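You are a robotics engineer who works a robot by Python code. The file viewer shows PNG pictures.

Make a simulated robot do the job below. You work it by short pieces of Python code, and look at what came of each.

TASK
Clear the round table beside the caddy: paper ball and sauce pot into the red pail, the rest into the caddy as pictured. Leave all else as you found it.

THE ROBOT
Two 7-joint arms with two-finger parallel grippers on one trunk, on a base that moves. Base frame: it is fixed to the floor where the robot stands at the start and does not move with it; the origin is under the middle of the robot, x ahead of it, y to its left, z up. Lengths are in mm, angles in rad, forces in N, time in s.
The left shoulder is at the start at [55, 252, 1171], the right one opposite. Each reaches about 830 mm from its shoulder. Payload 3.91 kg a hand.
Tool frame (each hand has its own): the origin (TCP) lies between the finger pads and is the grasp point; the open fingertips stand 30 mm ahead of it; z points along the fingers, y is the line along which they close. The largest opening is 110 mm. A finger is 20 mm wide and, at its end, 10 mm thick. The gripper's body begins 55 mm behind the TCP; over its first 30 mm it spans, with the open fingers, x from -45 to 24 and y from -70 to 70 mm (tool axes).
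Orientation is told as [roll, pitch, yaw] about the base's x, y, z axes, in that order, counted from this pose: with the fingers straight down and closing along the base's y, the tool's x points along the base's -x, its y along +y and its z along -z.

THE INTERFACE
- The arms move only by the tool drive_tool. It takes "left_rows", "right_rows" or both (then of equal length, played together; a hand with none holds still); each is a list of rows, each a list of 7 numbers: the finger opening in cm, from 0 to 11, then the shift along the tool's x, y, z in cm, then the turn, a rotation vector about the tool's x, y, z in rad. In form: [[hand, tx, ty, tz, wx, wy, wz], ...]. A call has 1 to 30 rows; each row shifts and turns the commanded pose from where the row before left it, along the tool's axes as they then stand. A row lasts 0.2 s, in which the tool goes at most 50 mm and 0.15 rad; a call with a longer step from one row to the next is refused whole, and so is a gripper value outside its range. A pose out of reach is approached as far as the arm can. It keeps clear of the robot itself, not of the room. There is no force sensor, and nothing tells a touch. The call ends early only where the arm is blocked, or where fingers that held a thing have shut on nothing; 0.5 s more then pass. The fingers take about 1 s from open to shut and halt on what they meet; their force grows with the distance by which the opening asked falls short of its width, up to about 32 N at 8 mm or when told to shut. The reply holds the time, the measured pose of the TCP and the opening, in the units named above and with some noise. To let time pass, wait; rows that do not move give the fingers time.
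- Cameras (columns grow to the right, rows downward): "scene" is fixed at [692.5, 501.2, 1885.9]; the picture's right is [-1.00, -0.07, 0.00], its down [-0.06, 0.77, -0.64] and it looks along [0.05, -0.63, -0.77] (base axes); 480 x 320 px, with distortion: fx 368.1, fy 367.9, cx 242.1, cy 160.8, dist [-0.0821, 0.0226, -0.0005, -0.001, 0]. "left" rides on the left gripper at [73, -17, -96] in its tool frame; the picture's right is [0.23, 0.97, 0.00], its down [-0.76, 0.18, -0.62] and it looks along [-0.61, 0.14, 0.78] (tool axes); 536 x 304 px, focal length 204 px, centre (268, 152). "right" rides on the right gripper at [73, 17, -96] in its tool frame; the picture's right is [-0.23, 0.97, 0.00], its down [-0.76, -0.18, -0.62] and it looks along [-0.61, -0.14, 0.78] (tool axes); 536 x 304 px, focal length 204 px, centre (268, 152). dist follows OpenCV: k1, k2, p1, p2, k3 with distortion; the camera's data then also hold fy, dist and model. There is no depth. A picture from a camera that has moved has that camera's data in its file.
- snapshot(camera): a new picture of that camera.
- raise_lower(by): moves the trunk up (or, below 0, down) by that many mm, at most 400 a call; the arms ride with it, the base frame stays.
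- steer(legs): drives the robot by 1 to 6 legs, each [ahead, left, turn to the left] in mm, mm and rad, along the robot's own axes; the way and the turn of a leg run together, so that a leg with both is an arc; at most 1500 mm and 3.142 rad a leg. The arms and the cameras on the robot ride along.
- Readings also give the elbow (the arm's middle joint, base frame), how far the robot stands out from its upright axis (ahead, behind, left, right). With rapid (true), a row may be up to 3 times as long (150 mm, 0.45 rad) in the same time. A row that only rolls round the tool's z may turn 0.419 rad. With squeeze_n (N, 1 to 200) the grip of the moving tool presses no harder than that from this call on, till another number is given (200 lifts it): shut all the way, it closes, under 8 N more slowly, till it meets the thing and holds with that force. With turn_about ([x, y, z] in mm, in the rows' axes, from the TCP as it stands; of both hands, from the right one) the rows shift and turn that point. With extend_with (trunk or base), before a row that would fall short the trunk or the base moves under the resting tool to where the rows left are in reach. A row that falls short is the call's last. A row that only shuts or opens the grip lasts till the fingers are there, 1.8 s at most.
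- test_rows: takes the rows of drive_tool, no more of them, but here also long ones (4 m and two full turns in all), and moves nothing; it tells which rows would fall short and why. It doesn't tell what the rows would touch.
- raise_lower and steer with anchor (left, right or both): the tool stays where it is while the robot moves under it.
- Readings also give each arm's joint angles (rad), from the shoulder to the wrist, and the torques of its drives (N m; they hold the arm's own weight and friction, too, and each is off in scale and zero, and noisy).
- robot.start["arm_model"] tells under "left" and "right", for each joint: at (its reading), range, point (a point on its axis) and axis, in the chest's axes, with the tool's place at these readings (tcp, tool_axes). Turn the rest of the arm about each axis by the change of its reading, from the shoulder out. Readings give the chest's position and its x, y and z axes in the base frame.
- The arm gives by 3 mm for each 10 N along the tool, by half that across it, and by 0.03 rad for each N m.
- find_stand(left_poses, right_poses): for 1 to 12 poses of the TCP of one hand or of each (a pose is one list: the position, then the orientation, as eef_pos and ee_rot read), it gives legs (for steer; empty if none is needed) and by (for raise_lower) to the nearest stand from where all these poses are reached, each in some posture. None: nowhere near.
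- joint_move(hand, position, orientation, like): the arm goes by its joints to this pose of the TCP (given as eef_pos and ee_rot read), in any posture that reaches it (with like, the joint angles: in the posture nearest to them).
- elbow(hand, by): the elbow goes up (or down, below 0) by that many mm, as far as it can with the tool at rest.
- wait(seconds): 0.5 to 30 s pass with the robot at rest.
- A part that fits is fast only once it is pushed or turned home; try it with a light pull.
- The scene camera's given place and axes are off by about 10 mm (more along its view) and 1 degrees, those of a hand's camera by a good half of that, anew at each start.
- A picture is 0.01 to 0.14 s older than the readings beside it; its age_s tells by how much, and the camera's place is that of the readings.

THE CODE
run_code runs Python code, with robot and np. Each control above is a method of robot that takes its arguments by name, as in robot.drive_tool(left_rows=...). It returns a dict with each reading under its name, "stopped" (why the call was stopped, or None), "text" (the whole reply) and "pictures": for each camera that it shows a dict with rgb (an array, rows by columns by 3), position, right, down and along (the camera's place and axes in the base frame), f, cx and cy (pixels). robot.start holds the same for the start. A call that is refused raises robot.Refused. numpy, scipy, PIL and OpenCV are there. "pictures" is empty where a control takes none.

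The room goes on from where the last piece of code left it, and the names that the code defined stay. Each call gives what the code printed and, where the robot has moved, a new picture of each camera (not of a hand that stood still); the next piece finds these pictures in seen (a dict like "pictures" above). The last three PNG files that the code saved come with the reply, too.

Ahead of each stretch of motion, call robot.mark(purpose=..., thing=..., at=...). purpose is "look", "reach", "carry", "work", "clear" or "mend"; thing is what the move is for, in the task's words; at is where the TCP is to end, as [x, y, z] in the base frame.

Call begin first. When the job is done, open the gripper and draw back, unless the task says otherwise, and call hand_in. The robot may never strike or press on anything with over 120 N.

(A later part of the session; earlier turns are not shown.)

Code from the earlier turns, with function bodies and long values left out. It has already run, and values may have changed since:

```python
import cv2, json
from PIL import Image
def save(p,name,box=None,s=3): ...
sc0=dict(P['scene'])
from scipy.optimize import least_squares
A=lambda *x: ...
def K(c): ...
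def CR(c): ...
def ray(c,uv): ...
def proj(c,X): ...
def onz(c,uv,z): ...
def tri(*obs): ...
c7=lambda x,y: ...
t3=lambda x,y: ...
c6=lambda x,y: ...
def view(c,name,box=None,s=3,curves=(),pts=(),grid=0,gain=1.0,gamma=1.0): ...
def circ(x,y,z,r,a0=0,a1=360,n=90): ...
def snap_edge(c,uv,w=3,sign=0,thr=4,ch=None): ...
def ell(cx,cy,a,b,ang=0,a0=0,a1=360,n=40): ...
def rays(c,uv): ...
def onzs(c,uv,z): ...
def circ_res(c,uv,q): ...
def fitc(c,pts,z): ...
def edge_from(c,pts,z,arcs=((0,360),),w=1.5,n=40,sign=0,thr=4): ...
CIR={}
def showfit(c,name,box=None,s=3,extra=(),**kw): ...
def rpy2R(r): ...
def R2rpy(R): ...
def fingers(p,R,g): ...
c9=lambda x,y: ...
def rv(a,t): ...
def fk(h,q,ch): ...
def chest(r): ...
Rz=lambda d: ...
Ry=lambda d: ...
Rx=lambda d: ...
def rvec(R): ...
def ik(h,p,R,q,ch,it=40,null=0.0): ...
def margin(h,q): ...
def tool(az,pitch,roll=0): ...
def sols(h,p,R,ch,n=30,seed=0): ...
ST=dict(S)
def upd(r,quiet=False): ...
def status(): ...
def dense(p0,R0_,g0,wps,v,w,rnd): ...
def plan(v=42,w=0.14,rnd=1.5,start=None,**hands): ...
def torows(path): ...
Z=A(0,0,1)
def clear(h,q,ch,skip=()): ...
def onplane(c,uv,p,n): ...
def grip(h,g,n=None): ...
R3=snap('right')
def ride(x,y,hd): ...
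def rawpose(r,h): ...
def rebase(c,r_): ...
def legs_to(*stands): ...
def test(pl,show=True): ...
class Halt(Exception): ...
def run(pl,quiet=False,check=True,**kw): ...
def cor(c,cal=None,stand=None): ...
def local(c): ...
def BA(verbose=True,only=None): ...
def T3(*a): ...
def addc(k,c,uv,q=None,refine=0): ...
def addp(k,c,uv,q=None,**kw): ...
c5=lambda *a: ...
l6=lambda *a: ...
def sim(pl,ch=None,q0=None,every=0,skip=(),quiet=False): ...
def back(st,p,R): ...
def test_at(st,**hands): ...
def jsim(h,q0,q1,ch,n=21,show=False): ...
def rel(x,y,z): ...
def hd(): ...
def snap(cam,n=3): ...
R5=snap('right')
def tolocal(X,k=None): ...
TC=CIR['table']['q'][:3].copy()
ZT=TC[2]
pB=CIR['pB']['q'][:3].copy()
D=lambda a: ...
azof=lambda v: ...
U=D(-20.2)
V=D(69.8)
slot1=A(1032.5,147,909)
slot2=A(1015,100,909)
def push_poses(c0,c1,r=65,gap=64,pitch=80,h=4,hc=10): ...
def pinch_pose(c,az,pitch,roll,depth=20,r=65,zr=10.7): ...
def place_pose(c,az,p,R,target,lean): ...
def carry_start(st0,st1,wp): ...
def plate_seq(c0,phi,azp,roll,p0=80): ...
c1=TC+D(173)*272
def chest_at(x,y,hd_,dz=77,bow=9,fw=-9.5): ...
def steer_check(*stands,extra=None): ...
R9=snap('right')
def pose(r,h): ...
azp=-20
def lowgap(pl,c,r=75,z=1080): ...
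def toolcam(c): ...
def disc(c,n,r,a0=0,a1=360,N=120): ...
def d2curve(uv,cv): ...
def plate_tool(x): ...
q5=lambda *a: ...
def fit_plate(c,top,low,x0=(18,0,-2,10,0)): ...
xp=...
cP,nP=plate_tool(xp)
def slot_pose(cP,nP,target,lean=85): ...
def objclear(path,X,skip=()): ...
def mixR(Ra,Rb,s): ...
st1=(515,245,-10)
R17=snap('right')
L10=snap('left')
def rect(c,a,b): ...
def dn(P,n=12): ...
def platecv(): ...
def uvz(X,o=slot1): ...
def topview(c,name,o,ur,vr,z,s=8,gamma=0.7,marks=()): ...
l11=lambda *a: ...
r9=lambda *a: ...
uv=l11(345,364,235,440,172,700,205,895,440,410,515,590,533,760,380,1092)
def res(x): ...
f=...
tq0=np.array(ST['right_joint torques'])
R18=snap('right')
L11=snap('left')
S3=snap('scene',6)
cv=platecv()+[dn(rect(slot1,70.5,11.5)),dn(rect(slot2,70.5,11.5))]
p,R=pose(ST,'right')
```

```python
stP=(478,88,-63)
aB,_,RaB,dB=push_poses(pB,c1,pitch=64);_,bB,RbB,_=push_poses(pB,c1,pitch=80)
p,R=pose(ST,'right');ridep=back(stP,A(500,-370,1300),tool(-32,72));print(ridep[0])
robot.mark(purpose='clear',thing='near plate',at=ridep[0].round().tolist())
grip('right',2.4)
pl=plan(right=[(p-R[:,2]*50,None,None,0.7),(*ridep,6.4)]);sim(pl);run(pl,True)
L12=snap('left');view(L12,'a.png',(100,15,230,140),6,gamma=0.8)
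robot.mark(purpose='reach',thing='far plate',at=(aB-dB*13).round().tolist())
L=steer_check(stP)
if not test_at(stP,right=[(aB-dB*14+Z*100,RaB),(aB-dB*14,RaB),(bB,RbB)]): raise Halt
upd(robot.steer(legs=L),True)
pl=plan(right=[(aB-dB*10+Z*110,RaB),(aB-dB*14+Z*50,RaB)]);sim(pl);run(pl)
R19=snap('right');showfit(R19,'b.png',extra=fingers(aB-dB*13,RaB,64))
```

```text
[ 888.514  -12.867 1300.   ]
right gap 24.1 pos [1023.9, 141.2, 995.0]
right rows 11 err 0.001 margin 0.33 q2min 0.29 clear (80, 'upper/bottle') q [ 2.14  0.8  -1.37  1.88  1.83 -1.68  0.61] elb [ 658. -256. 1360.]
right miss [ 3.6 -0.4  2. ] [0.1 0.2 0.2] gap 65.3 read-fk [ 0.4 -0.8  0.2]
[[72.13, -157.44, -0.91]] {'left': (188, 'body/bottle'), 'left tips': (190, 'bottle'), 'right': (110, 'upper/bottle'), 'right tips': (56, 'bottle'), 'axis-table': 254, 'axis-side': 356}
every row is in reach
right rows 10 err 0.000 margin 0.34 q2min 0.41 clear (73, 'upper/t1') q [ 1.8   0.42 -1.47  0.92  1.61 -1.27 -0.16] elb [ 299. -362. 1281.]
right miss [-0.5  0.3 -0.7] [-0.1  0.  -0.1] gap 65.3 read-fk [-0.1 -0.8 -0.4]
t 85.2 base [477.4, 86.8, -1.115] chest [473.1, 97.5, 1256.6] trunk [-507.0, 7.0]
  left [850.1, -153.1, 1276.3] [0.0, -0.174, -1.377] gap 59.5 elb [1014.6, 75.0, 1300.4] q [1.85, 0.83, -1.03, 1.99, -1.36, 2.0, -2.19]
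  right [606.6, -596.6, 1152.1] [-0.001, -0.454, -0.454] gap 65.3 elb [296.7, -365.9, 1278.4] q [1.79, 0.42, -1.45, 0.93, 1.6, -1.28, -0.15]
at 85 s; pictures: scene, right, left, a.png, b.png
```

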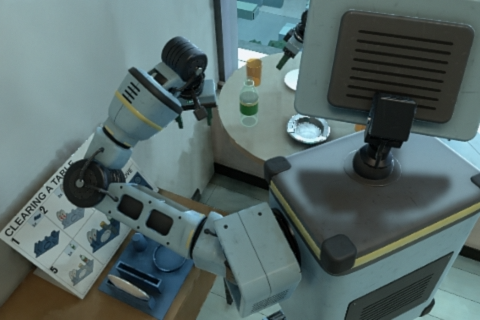

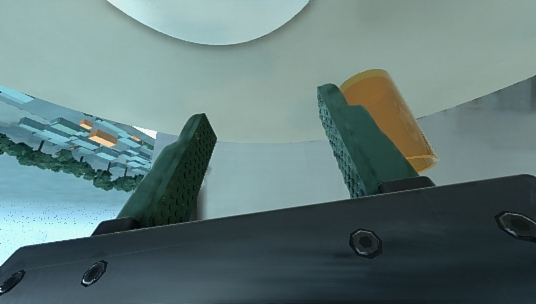

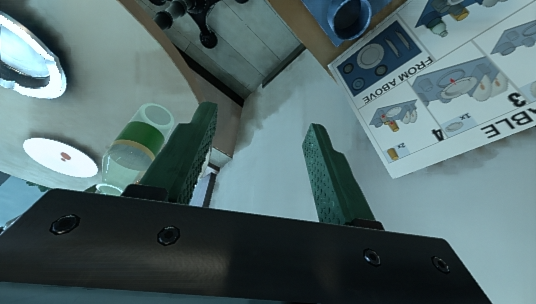

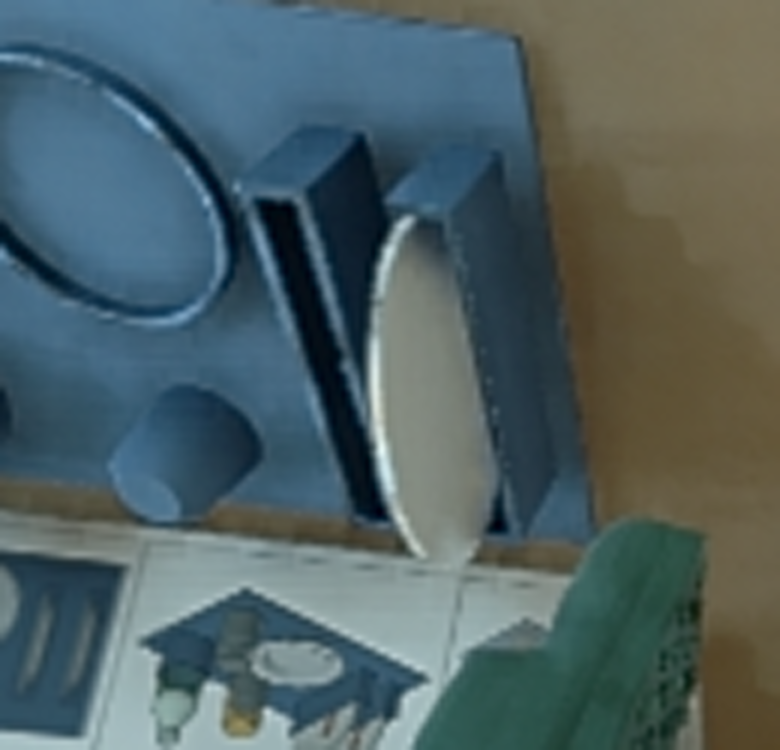

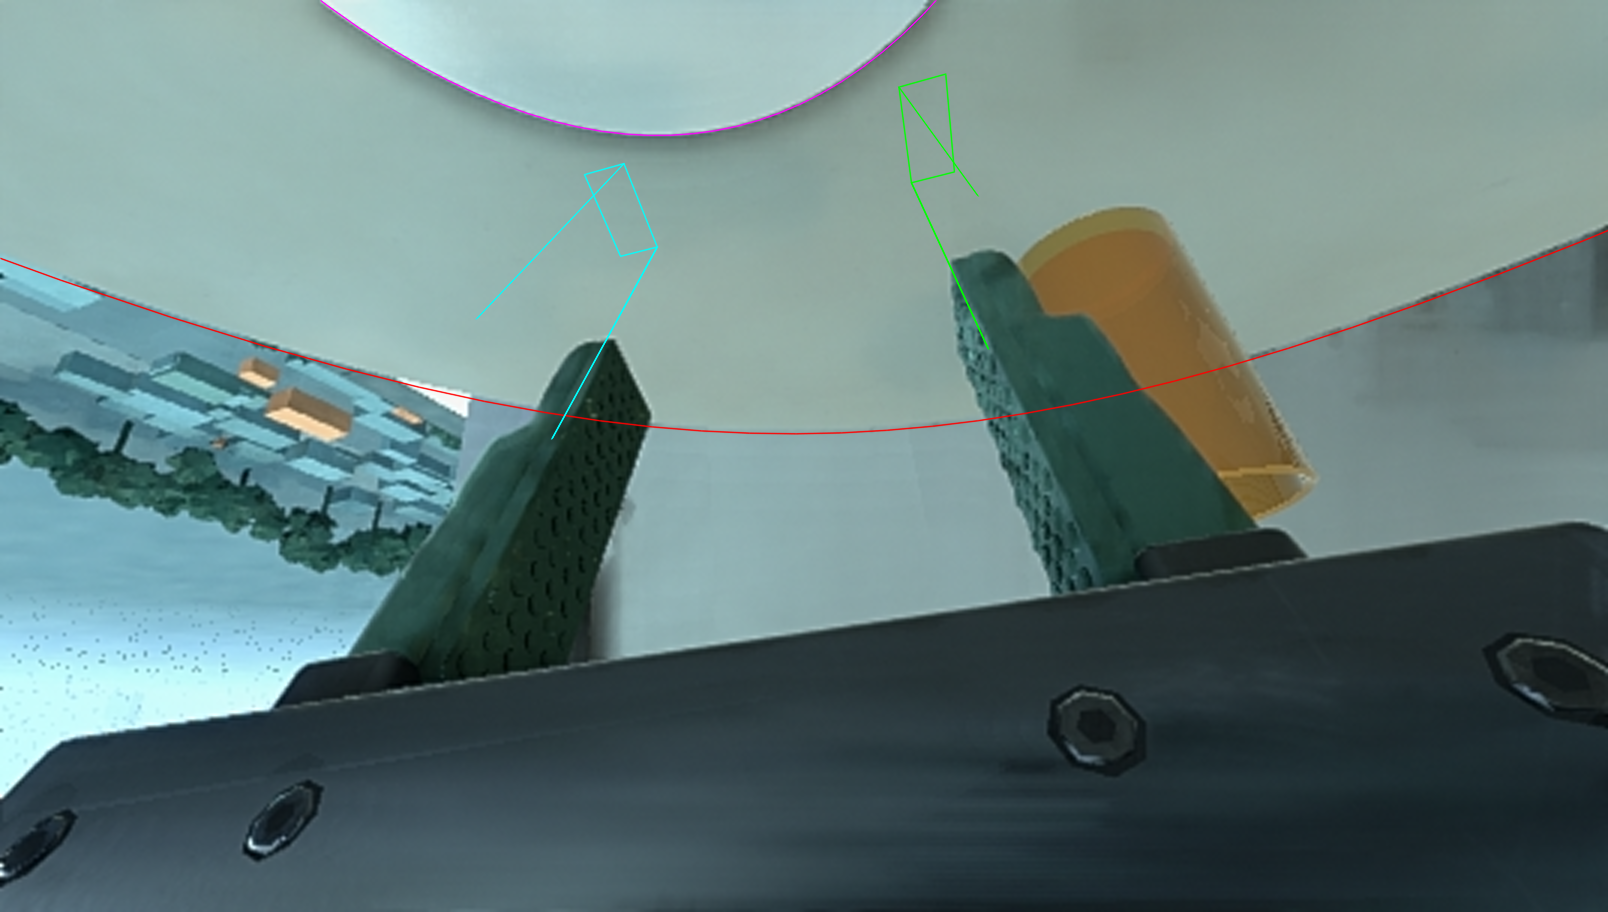

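```python
wps=[]
for s in np.linspace(0,1,5):
    a_,b_,R_,_=push_poses(pB,c1,gap=65,pitch=64+16*s,h=3.8);wps.append((a_+(b_-a_)*s,R_))
bB,RbB=wps[-1]
pl=plan(right=[(aB-dB*11,RaB)]+wps);sim(pl)
run(plan(v=24,right=[(aB-dB*11,RaB)]),True)
robot.mark(purpose='work',thing='far plate',at=bB.round().tolist())
run(plan(v=23,right=[(*wps[0],None,0.5)]+wps[1:]))
R20=snap('right');view(cor(R20),'a.png',s=2,curves=[circ(c1[0],c1[1],1080,65.3)])
e=snap_edge(R20,proj(cor(R20),circ(c1[0],c1[1],1080,65.3,-100,25,20)),6);f=fitc(cor(R20),e,1080.3);print(len(e),f,c1)
if len(e)>12 and np.linalg.norm(f[:2]-c1[:2])<5:
    pP,RP=pinch_pose(c1,azp,17.5,-90,zr=11.2)
    robot.mark(purpose='reach',thing='far plate',at=pP.round().tolist())
    pl=plan(right=[(bB-dB*8+Z*52,RbB),(pP-RP[:,2]*50+Z*52,RP,3.2),(pP-RP[:,2]*42,RP)]);print(lowgap(pl['right'],c1));sim(pl);run(pl)
    R21=snap('right');view(cor(R21),'b.png',s=2,curves=[circ(c1[0],c1[1],1080.3,65.3),circ(*TC,300)]+fingers(pP,RP,3),gamma=1.2)
```

```text
right rows 11 err 0.001 margin 0.50 q2min 0.42 clear (30, 'body/t1') q [ 1.72  1.28 -1.45  1.93  1.61 -1.5  -0.01] elb [  33. -280. 1256.]
right miss [-0.5 -0.1  0.6] [-0.1 -0.  -0.1] gap 65.3 read-fk [-0.1 -0.6 -0.3]
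right miss [-0.4 -1.2  0. ] [ 0.2 -0.4 -0.1] gap 65.2 read-fk [0.4 0.4 1.1]
t 90.0 base [477.3, 86.8, -1.115] chest [472.5, 97.0, 1256.8] trunk [-507.0, 7.0]
  left [850.2, -153.1, 1276.0] [-0.002, -0.173, -1.375] gap 59.5 elb [1014.6, 75.0, 1300.4] q [1.85, 0.83, -1.03, 1.99, -1.36, 2.0, -2.19]
  right [322.1, -458.1, 1104.1] [0.006, -0.18, -0.455] gap 65.2 elb [29.7, -280.4, 1262.6] q [1.77, 1.28, -1.52, 1.92, 1.62, -1.48, -0.01]
20 [ 266.025 -431.673 1080.3     65.548] [ 266.372 -430.175 1067.865]
[-9, 5, 34, 40, 37, 34, 31, 29, 28, 27, 26, 27, 28, 29, 43, 83, None, None, None]
right rows 18 err 0.001 margin 0.19 q2min 1.26 clear (35, 'body/t1') q [ 2.39  2.27 -2.12  1.94  2.33 -1.08 -2.81] elb [ -52.  -24. 1122.]
right miss [ 0.2 -1.2  0.3] [-0.1  0.3  0.1] gap 32.3 read-fk [0.3 0.2 0. ]
t 94.2 base [477.4, 86.8, -1.115] chest [472.6, 96.6, 1256.6] trunk [-507.0, 7.0]
  left [850.1, -153.1, 1276.5] [-0.002, -0.174, -1.375] gap 59.5 elb [1014.6, 75.0, 1300.4] q [1.85, 0.83, -1.03, 1.99, -1.36, 2.0, -2.19]
  right [159.2, -392.0, 1095.0] [-1.262, 0.004, 1.224] gap 32.3 elb [-50.3, -24.6, 1119.4] q [2.4, 2.26, -2.12, 1.94, 2.32, -1.08, -2.81]
at 94 s; pictures: scene, right, a.png, b.png
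```

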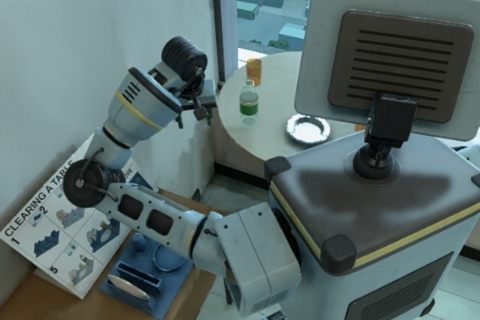

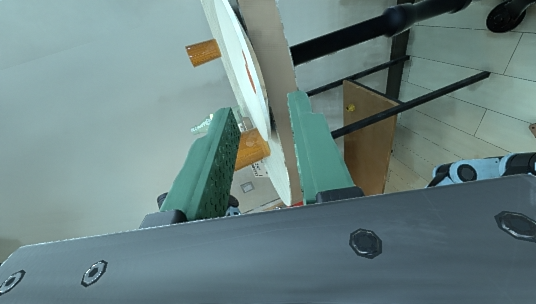

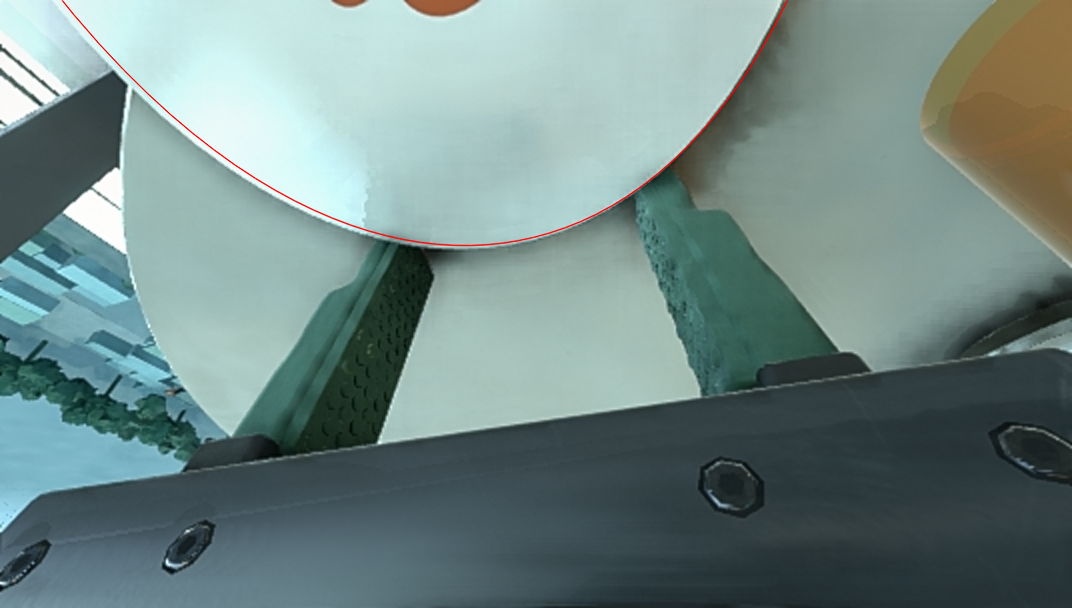

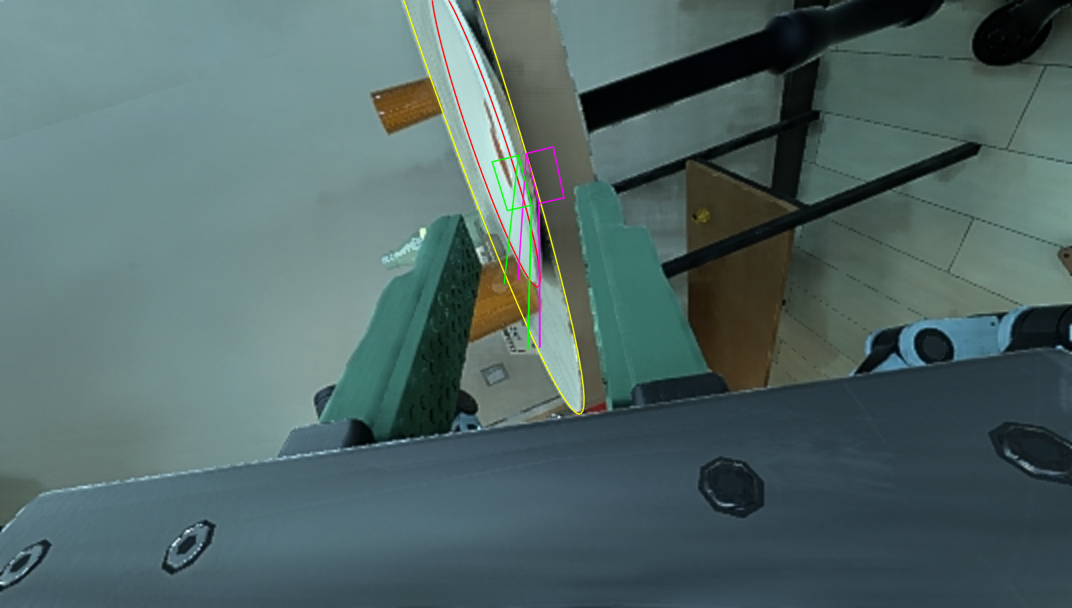

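```python
pP,RP=pinch_pose(c1+A(-.2,-1,0),azp,17.5,-90,zr=11.0)
run(plan(v=20,right=[(pP,RP)]),True)
g=grip('right',0,200)
if not 1.5<g<6: raise Halt('gap')
pS2,RS2=slot_pose(cP,nP,slot2+Z*12+V*0.7+U*0.5);RS2=Rz(-0.3)@RS2
robot.mark(purpose='carry',thing='far plate',at=pS2.round().tolist())
p,R=pose(ST,'right');ov=(rel(375,-130,1327),back(st1,pS2,RS2)[1])
pl=plan(right=[(p+Z*30-D(azp)*3,None,None,0.5),(p+Z*115-D(azp)*10,None),(A(335,-388,1292),mixR(R,ov[1],0.45)),ov]);sim(pl);print(objclear(pl['right'][4:],disc(cP,nP,66,N=24)))
run(pl)
R22=snap('right');view(toolcam(R22),'a.png',(150,0,380,230),5,curves=[disc(cP,nP,65.2),disc(cP-nP*xp[5],nP,65.2)])
L=steer_check(st1,extra={'right':disc(cP,nP,66,N=16)})
```

```text
right miss [-0.9  0.9  0.4] [-0.   0.4  0.1] gap 32.3 read-fk [0.2 0.4 0.9]
right gap 3.4 pos [195.9, -405.4, 1084.6]
right rows 24 err 0.001 margin 0.13 q2min 0.70 clear (96, 'body/table') q [ 2.2   0.7  -1.35  1.87  2.03 -1.64  1.46] elb [ 188. -332. 1383.]
(45, 't1')
right miss [ 2.4  0.6 -5.8] [ 0.1  0.7 -0. ] gap 3.6 read-fk [-0.2  0.7 -0.1]
t 101.4 base [477.3, 86.8, -1.115] chest [472.3, 95.3, 1257.0] trunk [-507.0, 7.0]
  left [850.5, -152.6, 1275.9] [0.002, -0.175, -1.376] gap 59.5 elb [1014.6, 75.0, 1300.4] q [1.85, 0.83, -1.03, 1.99, -1.36, 2.0, -2.19]
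  right [527.9, -305.9, 1321.1] [0.276, -0.099, -1.293] gap 3.6 elb [189.5, -334.2, 1382.4] q [2.19, 0.69, -1.35, 1.87, 2.02, -1.64, 1.47]
[[-67.41, 154.74, 0.94]] {'left': (193, 'body/bottle'), 'left tips': (198, 'bottle'), 'right': (124, 'upper/bottle'), 'right tips': (42, 'bottle'), 'axis-table': 256, 'axis-side': 355}
at 101 s; pictures: scene, right, a.png
```

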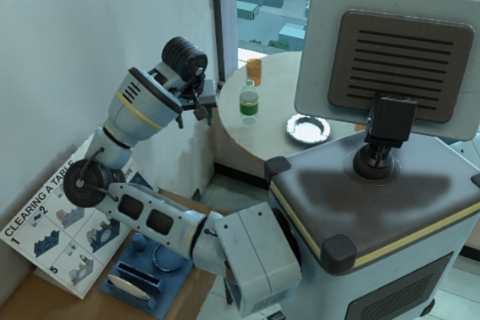

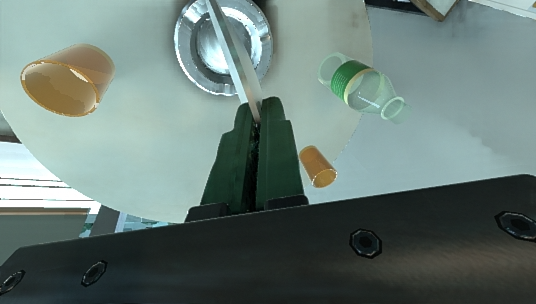

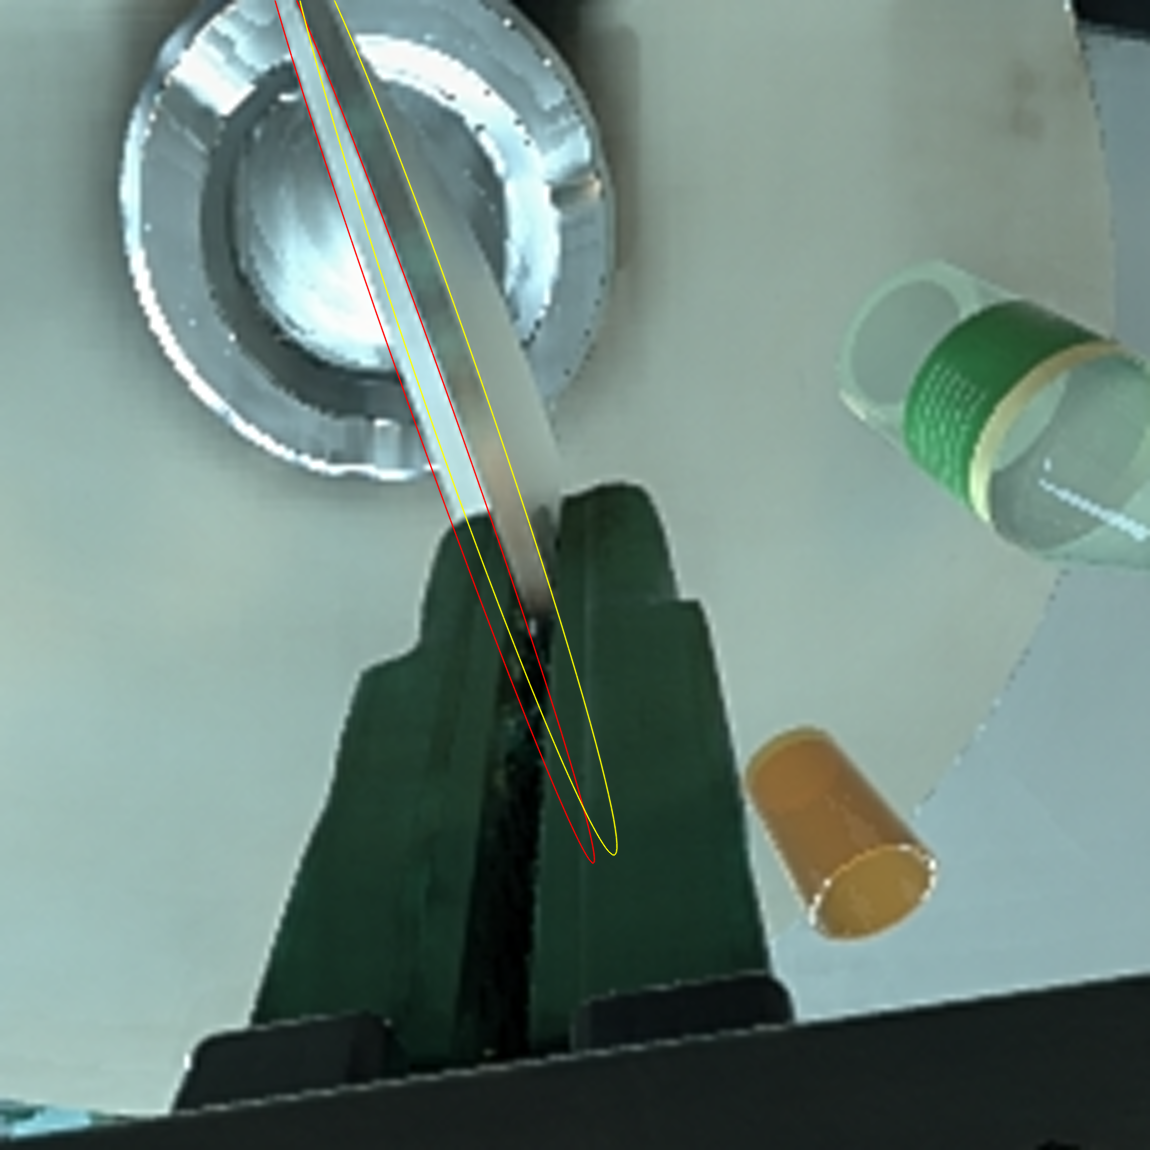

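```python
upd(robot.steer(legs=L),True)
pl=plan(right=[(pS2+Z*170-U*10-V*5,RS2),(pS2+Z*72,None,None,0.7)]);sim(pl);run(pl)
R23=snap('right');L13=snap('left')
cv=platecv()+[dn(rect(slot2+V*1.2+U*.7-Z,66.5,7.5))]
view(cor(R23),'a.png',(130,0,330,150),6,curves=cv,gamma=0.8);view(cor(L13),'b.png',(95,25,205,150),9,curves=cv,gamma=0.8)
p,R=pose(ST,'right');print(uvz(p+R@(cP-nP*6),slot2),R@nP)
```

```text
right rows 10 err 0.001 margin 0.37 q2min 0.46 clear (98, 'upper/bottle') q [ 1.74  0.46 -1.61  1.58  1.57 -1.24  1.29] elb [ 766. -179. 1257.]
right miss [1.6 0.1 0.4] [-0.1  0.2  0.1] gap 3.6 read-fk [0.6 0.4 0.4]
t 107.0 base [516.7, 239.7, -0.175] chest [504.4, 244.6, 1255.9] trunk [-507.0, 8.0]
  left [927.1, 402.7, 1277.4] [0.001, -0.174, -0.438] gap 59.5 elb [843.0, 671.9, 1296.6] q [1.85, 0.83, -1.03, 1.99, -1.36, 2.0, -2.19]
  right [1009.0, 96.3, 1068.7] [0.283, -0.102, -0.352] gap 3.6 elb [764.1, -179.4, 1261.7] q [1.76, 0.45, -1.62, 1.57, 1.58, -1.23, 1.28]
[ 1.8  1.  84.3] [-0.349 -0.937  0.003]
at 107 s; pictures: scene, right, left, a.png, b.png
```

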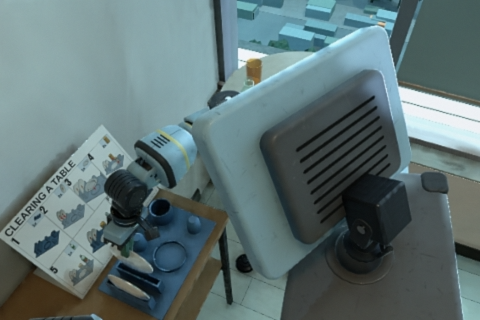

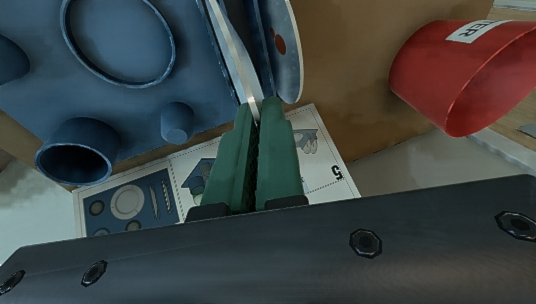

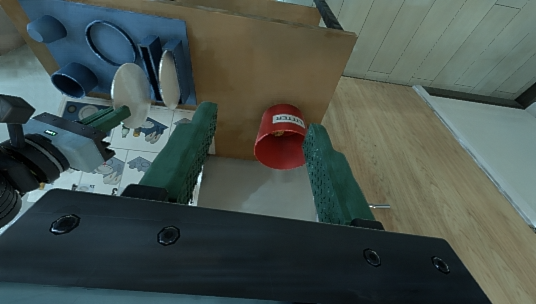

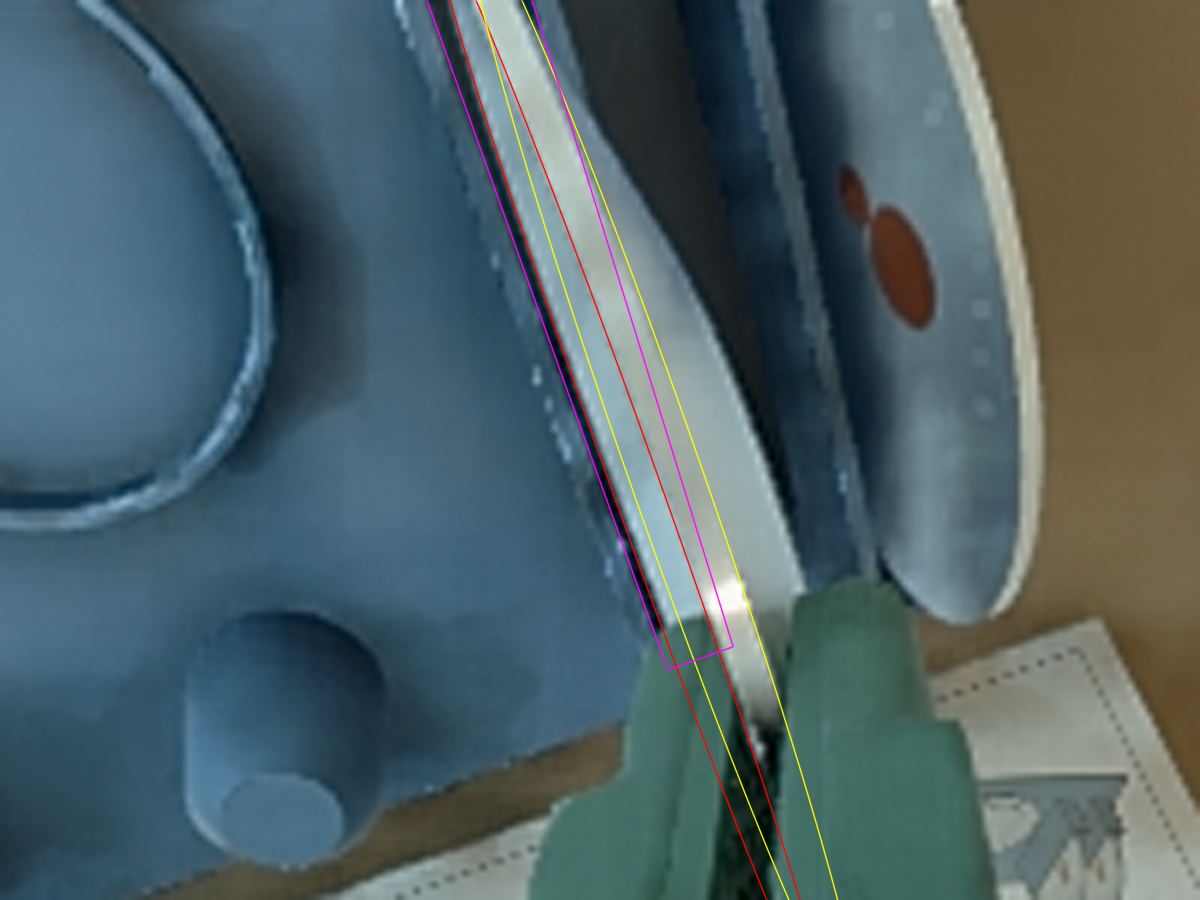

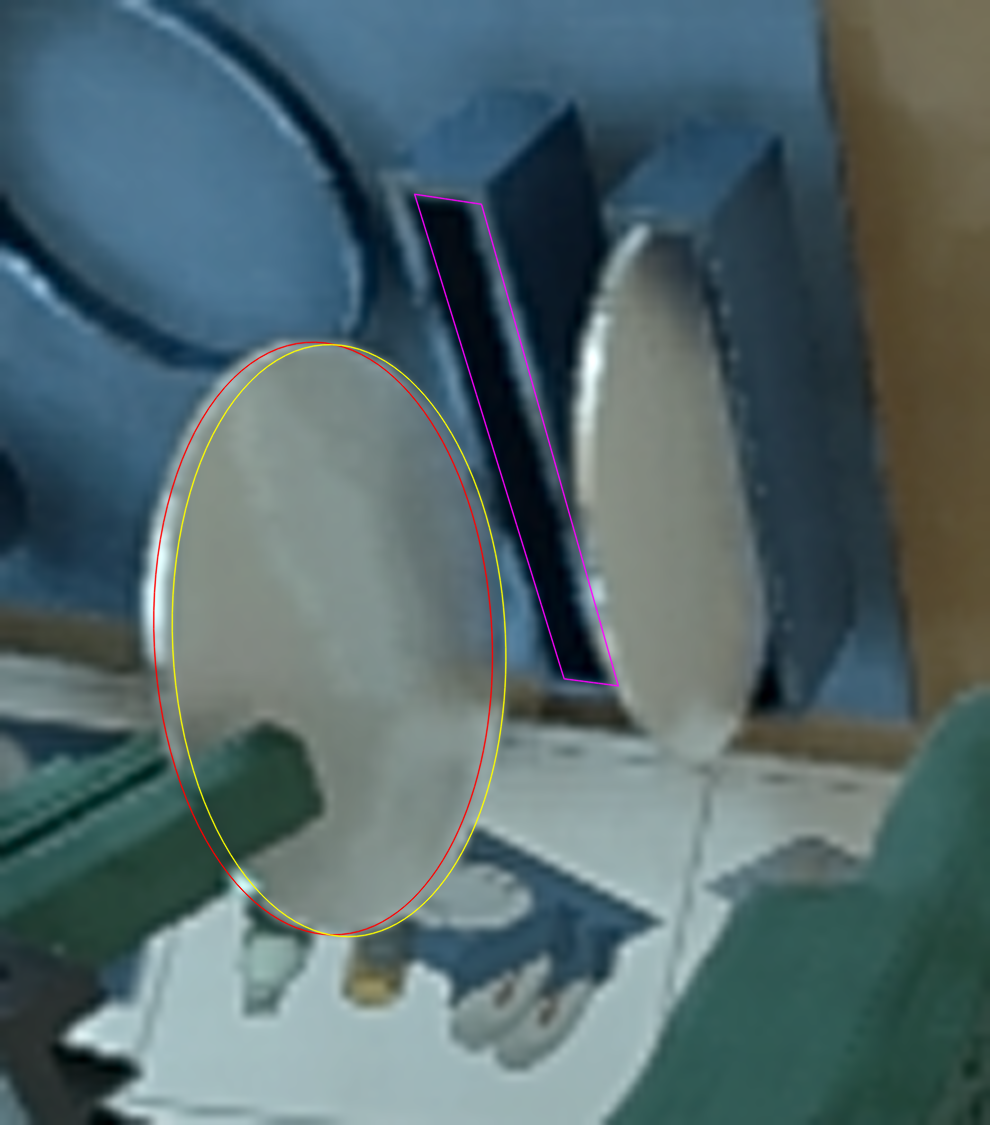

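```python
p,R=pose(ST,'right');dl=-V*0.3-U*0.8
run(plan(v=14,right=[(p+dl-Z*14,None),(p+dl-Z*73,None)]),True)
p,R=pose(ST,'right');print(uvz(p+R@(cP-nP*6),slot2))
R24=snap('right');view(cor(R24),'a.png',s=2,curves=platecv(),gamma=0.8)
dish=CIR['dish']['q'][:3].copy()
print('grooves',[round(azof(x-dish)) for x in onzs(cor(R22),q5(200,80,577,190,385,437),1087)])
print('outer',fitc(cor(R22),q5(119,200,160,50,180,380,300,468,615,200,590,90,575,365),1085),'inner',fitc(cor(R22),q5(202,210,235,100,260,360,370,415,558,220,520,105),1087.5),'floor',fitc(cor(R22),q5(234,210,275,105,290,335,370,370,508,220,470,110),1070))
def dish_pose(c,z0,psi,tilt=0,sgn=1):
    """pinch across the flange on the side psi of the ashtray"""
    R=rv(D(psi+90),np.radians(tilt))@tool(psi+90*sgn,90)
    return A(c[0],c[1],z0+18)+D(psi)*56.3-R[:,2]*19,R
ringc=A(946,21,855)
for psi0,psi1 in[(-110,-75),(-130,-75),(-150,-75),(-90,-75)]:
    g0,Rg0=dish_pose(dish,ZT,psi0,5);g1,Rg1=dish_pose(ringc,855,psi1,5);print(psi0)
    r_=sim(plan(right=[(p-R[:,2]*50,None),(A(760,-110,1200),tool(-15,88)),(g0+Z*100,Rg0),(g0,None)]))
    sim(plan(start={'right':(g0,Rg0,0)},right=[(g0+Z*60,None),(A(620,-200,1170),None),(g1+Z*230-U*30,Rg1),(g1,None)]),None,r_)
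```

```text
right miss [-1.7  1.2 -0.1] [-0.  -0.1 -0. ] gap 3.6 read-fk [-0.1  0.6 -0.1]
[-0.9  1.3 11.2]
grooves [138, 16, -96]
outer [ 541.83  -320.688 1085.      67.49 ] inner [ 543.17  -318.279 1087.5     48.367] floor [ 542.149 -319.07  1070.      39.336]
-110
right rows 22 err 0.001 margin 0.03 q2min 0.44 clear (30, 'upper/bottle') q [ 1.51  2.28 -1.37  2.04  1.8  -1.54 -0.06] elb [ 247. -242. 1300.]
right rows 22 err 0.001 margin 0.03 q2min 0.62 clear (7, 'upper/bottle') q [ 1.37  0.62 -1.54  1.46  1.38 -1.33  0.41] elb [ 717. -220. 1152.]
-130
right rows 22 err 0.001 margin 0.03 q2min 0.44 clear (30, 'upper/bottle') q [ 1.56  2.36 -1.4   2.09  1.79 -1.53  0.27] elb [ 228. -223. 1295.]
right rows 22 err 0.001 margin 0.04 q2min 0.61 clear (5, 'upper/table') q [ 1.29  0.61 -1.43  1.46  1.31 -1.39  0.4 ] elb [ 711. -218. 1135.]
-150
right rows 22 err 0.001 margin 0.03 q2min 0.44 clear (24, 'body/t1') q [ 1.61  2.43 -1.41  2.17  1.76 -1.53  0.62] elb [ 212. -203. 1286.]
right rows 23 err 0.006 margin 0.03 q2min 0.62 clear (7, 'upper/table') q [ 1.3   0.62 -1.44  1.46  1.32 -1.38  0.4 ] elb [ 712. -218. 1137.]
-90
right rows 22 err 0.001 margin 0.03 q2min 0.44 clear (30, 'upper/bottle') q [ 1.48  2.21 -1.35  2.01  1.8  -1.56 -0.36] elb [ 266. -259. 1302.]
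right rows 22 err 0.001 margin 0.03 q2min 0.62 clear (6, 'upper/bottle') q [ 1.36  0.62 -1.52  1.46  1.37 -1.34  0.41] elb [ 716. -220. 1150.]
at 109 s; pictures: scene, right, a.png
```

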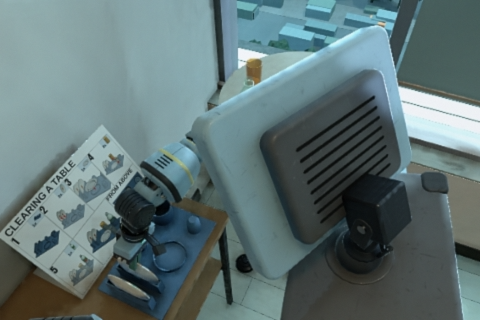

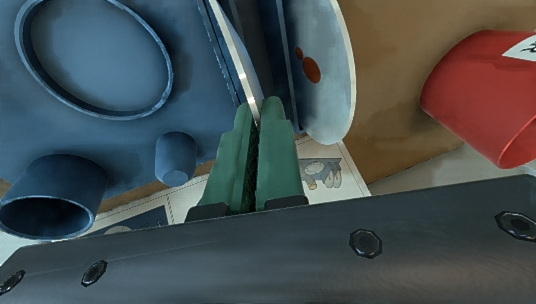

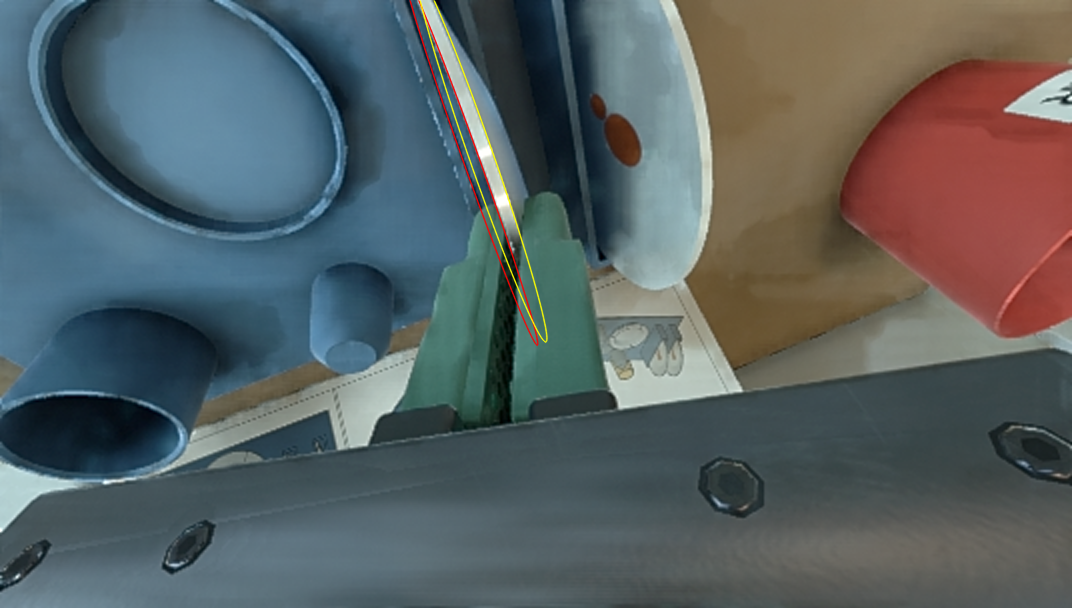

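```python
addc('t2',R22,q5(808,915,830,868,890,843,937,868,905,920,850,941),(719,-557,1152,29));addc('t2',sc0,np.array([c7(254,163),c7(310,128),c7(363,158),c7(305,196)]))
print('t2',[fitc(cor(c),uv,1152.4) for c,uv in CIR['t2']['obs']],fitc(cor(R22),q5(745,780,765,745,805,727,826,738),ZT),fitc(cor(R19),T3(1020,258,1060,222,1125,207,1165,215),ZT))
print('t1',[fitc(cor(c),uv,1152.4) for c,uv in CIR['t1']['obs']],fitc(cor(R9),T3(1026,80,1045,132,1090,151,1170,118,1238,10,1050,5),1152.4),fitc(cor(R3),c5(120,235,150,160,200,113,245,99,128,275),ZT))
stQ=(485,92,-66);chQ=chest_at(*stQ)
def relQ(x,y,z): return A(stQ[0],stQ[1],0)+Rz(stQ[2])@A(x,y,z)
start,_=ride(*stQ)
g0,Rg0=dish_pose(dish,ZT,77,24,-1);g1,Rg1=dish_pose(ringc,855,160,24,-1);print(Rg0[:,2],Rg0[:,0])
rl=sim(plan(start=start,left=[(g0-Rg0[:,2]*100,Rg0),(g0,None)]),chQ)
rl=sim(plan(start={'left':(g0,Rg0,0)},left=[(g0+Z*60,None),(A(760,-60,1150),mixR(Rg0,Rg1,.7)),(g1+Z*120,Rg1),(g1,None)]),chQ,rl)
pegF=A(888,-83.7,855);pegB=A(1048.5,-13.8,855);t1=A(370.5,-338,ZT);t2=A(718,-555,ZT);HT=84.5
def handover(t,az,pitch,peg,azpeg,H,axis_az,depthR=6,depthL=4):
    Rr_=tool(az,pitch);pr_=t+Z*(HT-depthR);ax=Rr_.T@(-Z);base=Rr_.T@(t-pr_)   # rim -> base direction and base centre, in the right tool
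    a=D(axis_az);F0=np.c_[ax,A(0,1,0),np.cross(ax,A(0,1,0))];F1=np.c_[a,Z,np.cross(a,Z)];RH=F1@F0.T
    B=H+a*HT/2;pH=B-RH@base
    RL=np.c_[np.cross(-Z,-a),-Z,-a];pL=B-a*depthL
    return (pr_,Rr_),(pH,RH),(pL,RL),(peg+Z*(HT-depthL),tool(azpeg,90))
qr=ik('right',A(330,-370,1290),tool(-60,85),[2,1.2,-1.3,1.8,1.8,-1.9,0.6],chQ,100)[0];rr={'right':qr};sr=(A(330,-370,1290),tool(-60,85),8);sl=(g1,Rg1,3)
for args in[(t1,-70,90,pegB,-35,relQ(400,20,1270),24),(t2,-45,50,pegF,-45,relQ(420,40,1290),44)]:
    G,Hh,Lh,Pp=handover(*args);print('H',Hh[0],Hh[1][:,2],Hh[1][:,0],'L',Lh[1][:,0])
    rr=sim(plan(start={'right':sr},right=[(G[0]-G[1][:,2]*90,G[1]),G,(G[0]+Z*90,None),Hh]),chQ,rr);sr=(*Hh,8)
    rl=sim(plan(start={'left':sl},left=[(sl[0]+Z*130,None),(Lh[0]-Lh[1][:,2]*80,Lh[1]),Lh]),chQ,rl)
    rl=sim(plan(start={'left':(*Lh,0)},left=[(Lh[0]-Lh[1][:,2]*80,None),(Pp[0]+Z*120,Pp[1]),Pp]),chQ,rl);sl=(*Pp,8)
```

```text
t2 [array([ 717.138, -553.756, 1152.4  ,   30.041]), array([ 718.594, -555.256, 1152.4  ,   27.302])] [ 718.015 -553.655 1067.865   22.171] [ 718.951 -555.049 1067.865   24.511]
t1 [array([ 370.477, -337.729, 1152.4  ,   29.115]), array([ 370.84 , -338.771, 1152.4  ,   28.965])] [ 370.022 -338.687 1152.4     28.972] [ 372.314 -336.27  1067.865   26.853]
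[-0.091 -0.396 -0.914] [-0.974  0.225  0.   ]
left rows 13 err 0.001 margin 0.22 q2min 0.14 clear (57, 'body/table') q [ 2.03  0.14 -1.76  2.01 -1.77  1.17 -0.27] elb [ 864. -101. 1348.]
left rows 19 err 0.323 margin 0.03 q2min 0.14 clear (57, 'body/table') q [ 1.41  1.25 -2.22  2.48 -2.75  1.44  0.8 ] elb [1048.  203. 1196.]
H [ 632.85  -280.028 1270.   ] [0.914 0.407 0.   ] [-0.407  0.914  0.   ] L [-0.407  0.914  0.   ]
right rows 19 err 0.001 margin 0.04 q2min 0.75 clear (18, 'fore/t1') q [ 1.34  0.75 -1.03  2.02  2.31 -0.54  0.75] elb [ 170. -330. 1167.]
left rows 25 err 0.376 margin 0.03 q2min 0.91 clear (60, 'body/side') q [ 1.44  0.91 -1.16  2.03 -0.5   0.55 -2.66] elb [1033.   83. 1199.]
left rows 19 err 0.001 margin 0.35 q2min 0.90 clear (72, 'body/bottle') q [ 1.    1.5  -1.21  1.97 -1.76  1.25 -2.11] elb [1039.  278. 1227.]
H [ 666.295 -300.601 1290.   ] [0.998 0.07  0.   ] [-0.07   0.998  0.   ] L [-0.695  0.719  0.   ]
right rows 29 err 0.001 margin 0.40 q2min 0.20 clear (1, 'fore/t1') q [ 1.28  0.63 -0.92  2.11  1.22 -0.51  1.76] elb [ 204. -332. 1147.]
left rows 18 err 0.000 margin 0.21 q2min 1.04 clear (81, 'body/card') q [ 1.6   1.04 -1.29  2.24 -1.35  0.17 -1.74] elb [1047.  120. 1236.]
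left rows 18 err 0.000 margin 0.20 q2min 1.04 clear (105, 'body/bottle') q [ 1.23  1.17 -1.44  2.21 -1.92  1.42 -1.72] elb [1045.  176. 1181.]
at 109 s; pictures: none, as the robot has not moved
```

```python
import time
def sim2(h,start,wps,q,ch,skip=()):
    path=plan(start={h:start},**{h:wps})[h];q=np.array(q);Q=[q];me=0;cl=1e9
    for p,R,g in path:
        q,e=ik(h,p,R,q,ch,12,null=0.25);Q.append(q);me=max(me,e)
        if e>0.02: break
        cl=min(cl,clear(h,q,ch,skip)[0])
    Q=np.array(Q);mm=min(margin(h,x) for x in Q)
    cost=100*(me>0.02)+np.abs(np.diff(Q,axis=0)).sum()*0.3+len(path)*0.05+20*max(0,0.25-mm)+10*max(0,np.abs(np.diff(Q,axis=0)).max()-0.25)+max(0,55-cl)*0.1+20*max(0,0.0-Q[:,1].min())
    return q,cost,(round(me,3),round(mm,2),cl,round(float(np.abs(Q[:,5]).min()),2),len(path))
qg=ik('left',g0,Rg0,[2.03,0.14,-1.76,2.01,-1.77,1.17,-0.27],chQ)[0]
for psi1 in(185,195,205):
    g1,Rg1=dish_pose(ringc,855,psi1,24,-1)
    print(psi1,sim2('left',(g0,Rg0,0),[(g0+Z*60,None),(A(770,-110,1150),mixR(Rg0,Rg1,.6)),(g1+Z*150,Rg1),(g1,None)],qg,chQ,('dish',)))
g1,Rg1=dish_pose(ringc,855,200,24,-1);ql=sim2('left',(g0,Rg0,0),[(g0+Z*60,None),(A(770,-110,1150),mixR(Rg0,Rg1,.6)),(g1+Z*150,Rg1),(g1,None)],qg,chQ,('dish',))[0]
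def handover(t,az,pitch,peg,azpeg,pitchL,H,axis_az,el,spinR,spinL,depthR=6,depthL=4):
    Rr_=tool(az,pitch);pr_=t+Z*(HT-depthR)
    a=D(axis_az)*np.cos(np.radians(el))+Z*np.sin(np.radians(el));up=Z-a*(a@Z);up/=np.linalg.norm(up);B=H+a*HT/2
    ax=Rr_.T@(-Z);F0=np.c_[ax,A(0,1,0),np.cross(ax,A(0,1,0))];u=rv(a,np.radians(spinR))@up;RH=np.c_[a,u,np.cross(a,u)]@F0.T
    Rp=tool(azpeg,pitchL);ax=Rp.T@Z;F0=np.c_[ax,A(0,1,0),np.cross(ax,A(0,1,0))];u=rv(a,np.radians(spinL))@(-up);RL=np.c_[a,u,np.cross(a,u)]@F0.T
    return (pr_,Rr_),(B-a*(HT-depthR),RH),(B-a*depthL,RL),(peg+Z*(HT-depthL),Rp),a
def evalho(args,sr,qr,sl,ql,skip):
    G,Hh,Lh,Pp,a=handover(*args)
    q1,c1_,i1=sim2('right',sr,[(G[0]-G[1][:,2]*90,G[1]),G,(G[0]+Z*70,None),Hh],qr,chQ,skip)
    if c1_>100: return 300,None
    q2,c2,i2=sim2('left',sl,[(sl[0]+Z*130,None),(Lh[0]+a*75,Lh[1]),Lh],ql,chQ,skip)
    if c2>100: return 200,None
    q3,c3,i3=sim2('left',(*Lh,0),[(Lh[0]+a*70,None),(Pp[0]+Z*120,Pp[1]),Pp],q2,chQ,skip)
    return c1_+c2+c3,(q1,q2,q3,i1,i2,i3)
t0=time.time();rg=np.random.default_rng(1);out=[];sr=(A(330,-370,1290),tool(-60,85),8)
while time.time()-t0<45:
    x=[rg.uniform(*b) for b in[(400,560),(-80,120),(1260,1400),(-10,50),(-15,35),(-50,50),(-60,60),(-60,20)]]
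    args=(t1,-60,90,pegB,x[7],90,relQ(*x[:3]),x[3],x[4],x[5],x[6]);c,i=evalho(args,sr,qr,(g1,Rg1,3),ql,('dish','t1'));out.append((c,np.round(x),i))
out.sort(key=lambda t:t[0]);print(len(out))
for o in out[:6]:print(round(o[0],1),o[1],o[2])
```

```text
185 (array([ 2.266,  0.691, -1.821,  2.483, -1.544,  1.583,  0.681]), np.float64(106.48272792136363), (np.float64(0.035), 0.03, 57, 1.18, 22))
195 (array([ 2.271,  0.686, -1.851,  2.483, -1.523,  1.608,  0.828]), np.float64(106.5989861752107), (np.float64(0.027), 0.03, 57, 1.18, 23))
205 (array([ 2.252,  0.726, -1.942,  2.483, -1.521,  1.637,  1.067]), np.float64(106.79003462336098), (np.float64(0.035), 0.03, 57, 1.18, 24))
1428
200 [ 482.  110. 1280.   47.    1.   -8.   39.  -27.] None
200 [ 488.  -74. 1365.   22.    1.   29.  -24.  -24.] None
200 [ 421.    1. 1288.    6.   23.  -22.   -2.   18.] None
200 [ 554.   65. 1336.    7.   -7.   47.    2.  -51.] None
200 [ 500.   75. 1346.   45.  -13.    3.   -5.  -55.] None
200 [ 503.   91. 1343.    6.   27.    1.    1.    0.] None
at 109 s; pictures: none, as the robot has not moved
```

```python
stQ=(435,102,-60);chQ=chest_at(*stQ);start,_=ride(*stQ)
qg,c,i=sim2('left',start['left'],[(g0-Rg0[:,2]*100,Rg0),(g0,None)],ST['left_joint angles'],chQ,('dish',));print(qg,i)
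for psi1 in(190,205,200):
    g1,Rg1=dish_pose(ringc,855,psi1,24,-1)
    ql,c,i=sim2('left',(g0,Rg0,0),[(g0+Z*60,None),(A(700,-175,1165),mixR(Rg0,Rg1,.35)),(A(830,-95,1130),mixR(Rg0,Rg1,.8)),(g1+Z*130,Rg1),(g1,None)],qg,chQ,('dish',));print(psi1,ql,i)
qr=ik('right',sr[0],sr[1],[2,1.2,-1.3,1.8,1.8,-1.9,0.6],chQ,100)[0]
t0=time.time();rg=np.random.default_rng(1);out=[]
while time.time()-t0<40 and c<100:
    x=[rg.uniform(*b) for b in[(400,560),(-80,120),(1260,1400),(-10,50),(-15,35),(-50,50),(-60,60),(-60,20)]]
    args=(t1,-60,90,pegB,x[7],90,relQ(*x[:3]),x[3],x[4],x[5],x[6]);cc_,i=evalho(args,sr,qr,(g1,Rg1,3),ql,('dish','t1'));out.append((cc_,np.round(x),i))
out.sort(key=lambda t:t[0]);print(len(out))
for o in out[:6]:print(round(o[0],1),o[1],o[2])
```

```text
[ 1.99   0.178 -1.744  1.944 -1.749  1.146 -0.479] (np.float64(0.0), 0.0, 57, 1.15, 13)
190 [ 1.577  1.051 -2.109  2.262 -2.316  1.488  1.062] (np.float64(0.0), 0.07, 57, 1.15, 23)
205 [ 1.63   0.968 -2.121  2.153 -2.141  1.488  1.26 ] (np.float64(0.0), 0.18, 57, 1.15, 24)
200 [ 1.614  0.993 -2.117  2.191 -2.199  1.491  1.199] (np.float64(0.001), 0.15, 57, 1.15, 24)
841
17.8 [ 517.   83. 1390.   29.   -0.   34.   54.   -4.] (array([ 1.639,  0.355, -0.982,  1.384,  2.294, -0.777,  1.395]), array([ 1.679,  0.705, -1.053,  1.371, -0.439,  1.044, -1.646]), array([ 1.437,  1.289, -1.595,  1.683, -1.688,  1.279, -1.757]), (np.float64(0.0), 0.03, 86, 0.78, 21), (np.float64(0.001), 0.07, 62, 0.76, 26), (np.float64(0.001), 0.4, 80, 1.04, 19))
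17.8 [ 548.   92. 1399.   25.    6.   21.   44.   -3.] (array([ 1.585,  0.281, -0.91 ,  1.31 ,  2.245, -0.711,  1.12 ]), array([ 1.781,  0.546, -1.045,  1.02 , -0.515,  1.338, -1.835]), array([ 1.472,  1.289, -1.638,  1.683, -1.68 ,  1.268, -1.734]), (np.float64(0.0), 0.03, 84, 0.71, 21), (np.float64(0.001), 0.08, 62, 0.86, 27), (np.float64(0.001), 0.39, 79, 1.27, 19))
17.9 [ 533.   30. 1395.   47.   18.   24.   31.   19.] (array([ 1.479,  0.161, -0.654,  0.977,  2.557, -1.252,  0.848]), array([ 1.886,  0.641, -1.143,  1.503, -1.024,  0.917, -1.421]), array([ 1.466,  1.289, -1.63 ,  1.683, -1.682,  1.27 , -1.353]), (np.float64(0.0), 0.03, 64, 1.25, 22), (np.float64(0.001), 0.04, 62, 0.9, 25), (np.float64(0.001), 0.46, 67, 0.92, 20))
17.9 [ 516.   17. 1370.   12.   12.  -13.   44.   13.] (array([ 1.448,  0.615, -0.979,  1.799,  2.021, -0.295,  0.802]), array([ 1.794,  0.35 , -1.055,  0.922, -0.572,  1.493, -1.881]), array([ 1.501,  1.288, -1.674,  1.683, -1.673,  1.259, -1.451]), (np.float64(0.001), 0.03, 65, 0.29, 21), (np.float64(0.001), 0.09, 62, 0.95, 28), (np.float64(0.001), 0.33, 70, 1.26, 20))
18.1 [ 479.  -19. 1373.   20.   15.   45.   45.   -8.] (array([ 1.349,  0.688, -0.862,  1.835,  2.453, -0.453,  1.444]), array([ 1.764,  0.472, -1.053,  1.341, -0.709,  1.16 , -1.603]), array([ 1.44 ,  1.289, -1.598,  1.683, -1.688,  1.278, -1.83 ]), (np.float64(0.0), 0.03, 60, 0.45, 23), (np.float64(0.001), 0.06, 62, 0.92, 27), (np.float64(0.001), 0.38, 84, 1.16, 20))
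18.1 [ 446.  -44. 1352.   16.    1.  -40.   59.  -13.] (array([ 1.498,  0.892, -0.978,  2.009,  2.182, -0.477,  0.367]), array([ 1.57 ,  0.484, -1.004,  1.518, -0.584,  0.965, -1.509]), array([ 1.377,  1.289, -1.522,  1.683, -1.703,  1.296, -1.904]), (np.float64(0.001), 0.03, 131, 0.48, 20), (np.float64(0.001), 0.04, 62, 0.72, 27), (np.float64(0.001), 0.35, 87, 0.97, 20))
at 109 s; pictures: none, as the robot has not moved
```

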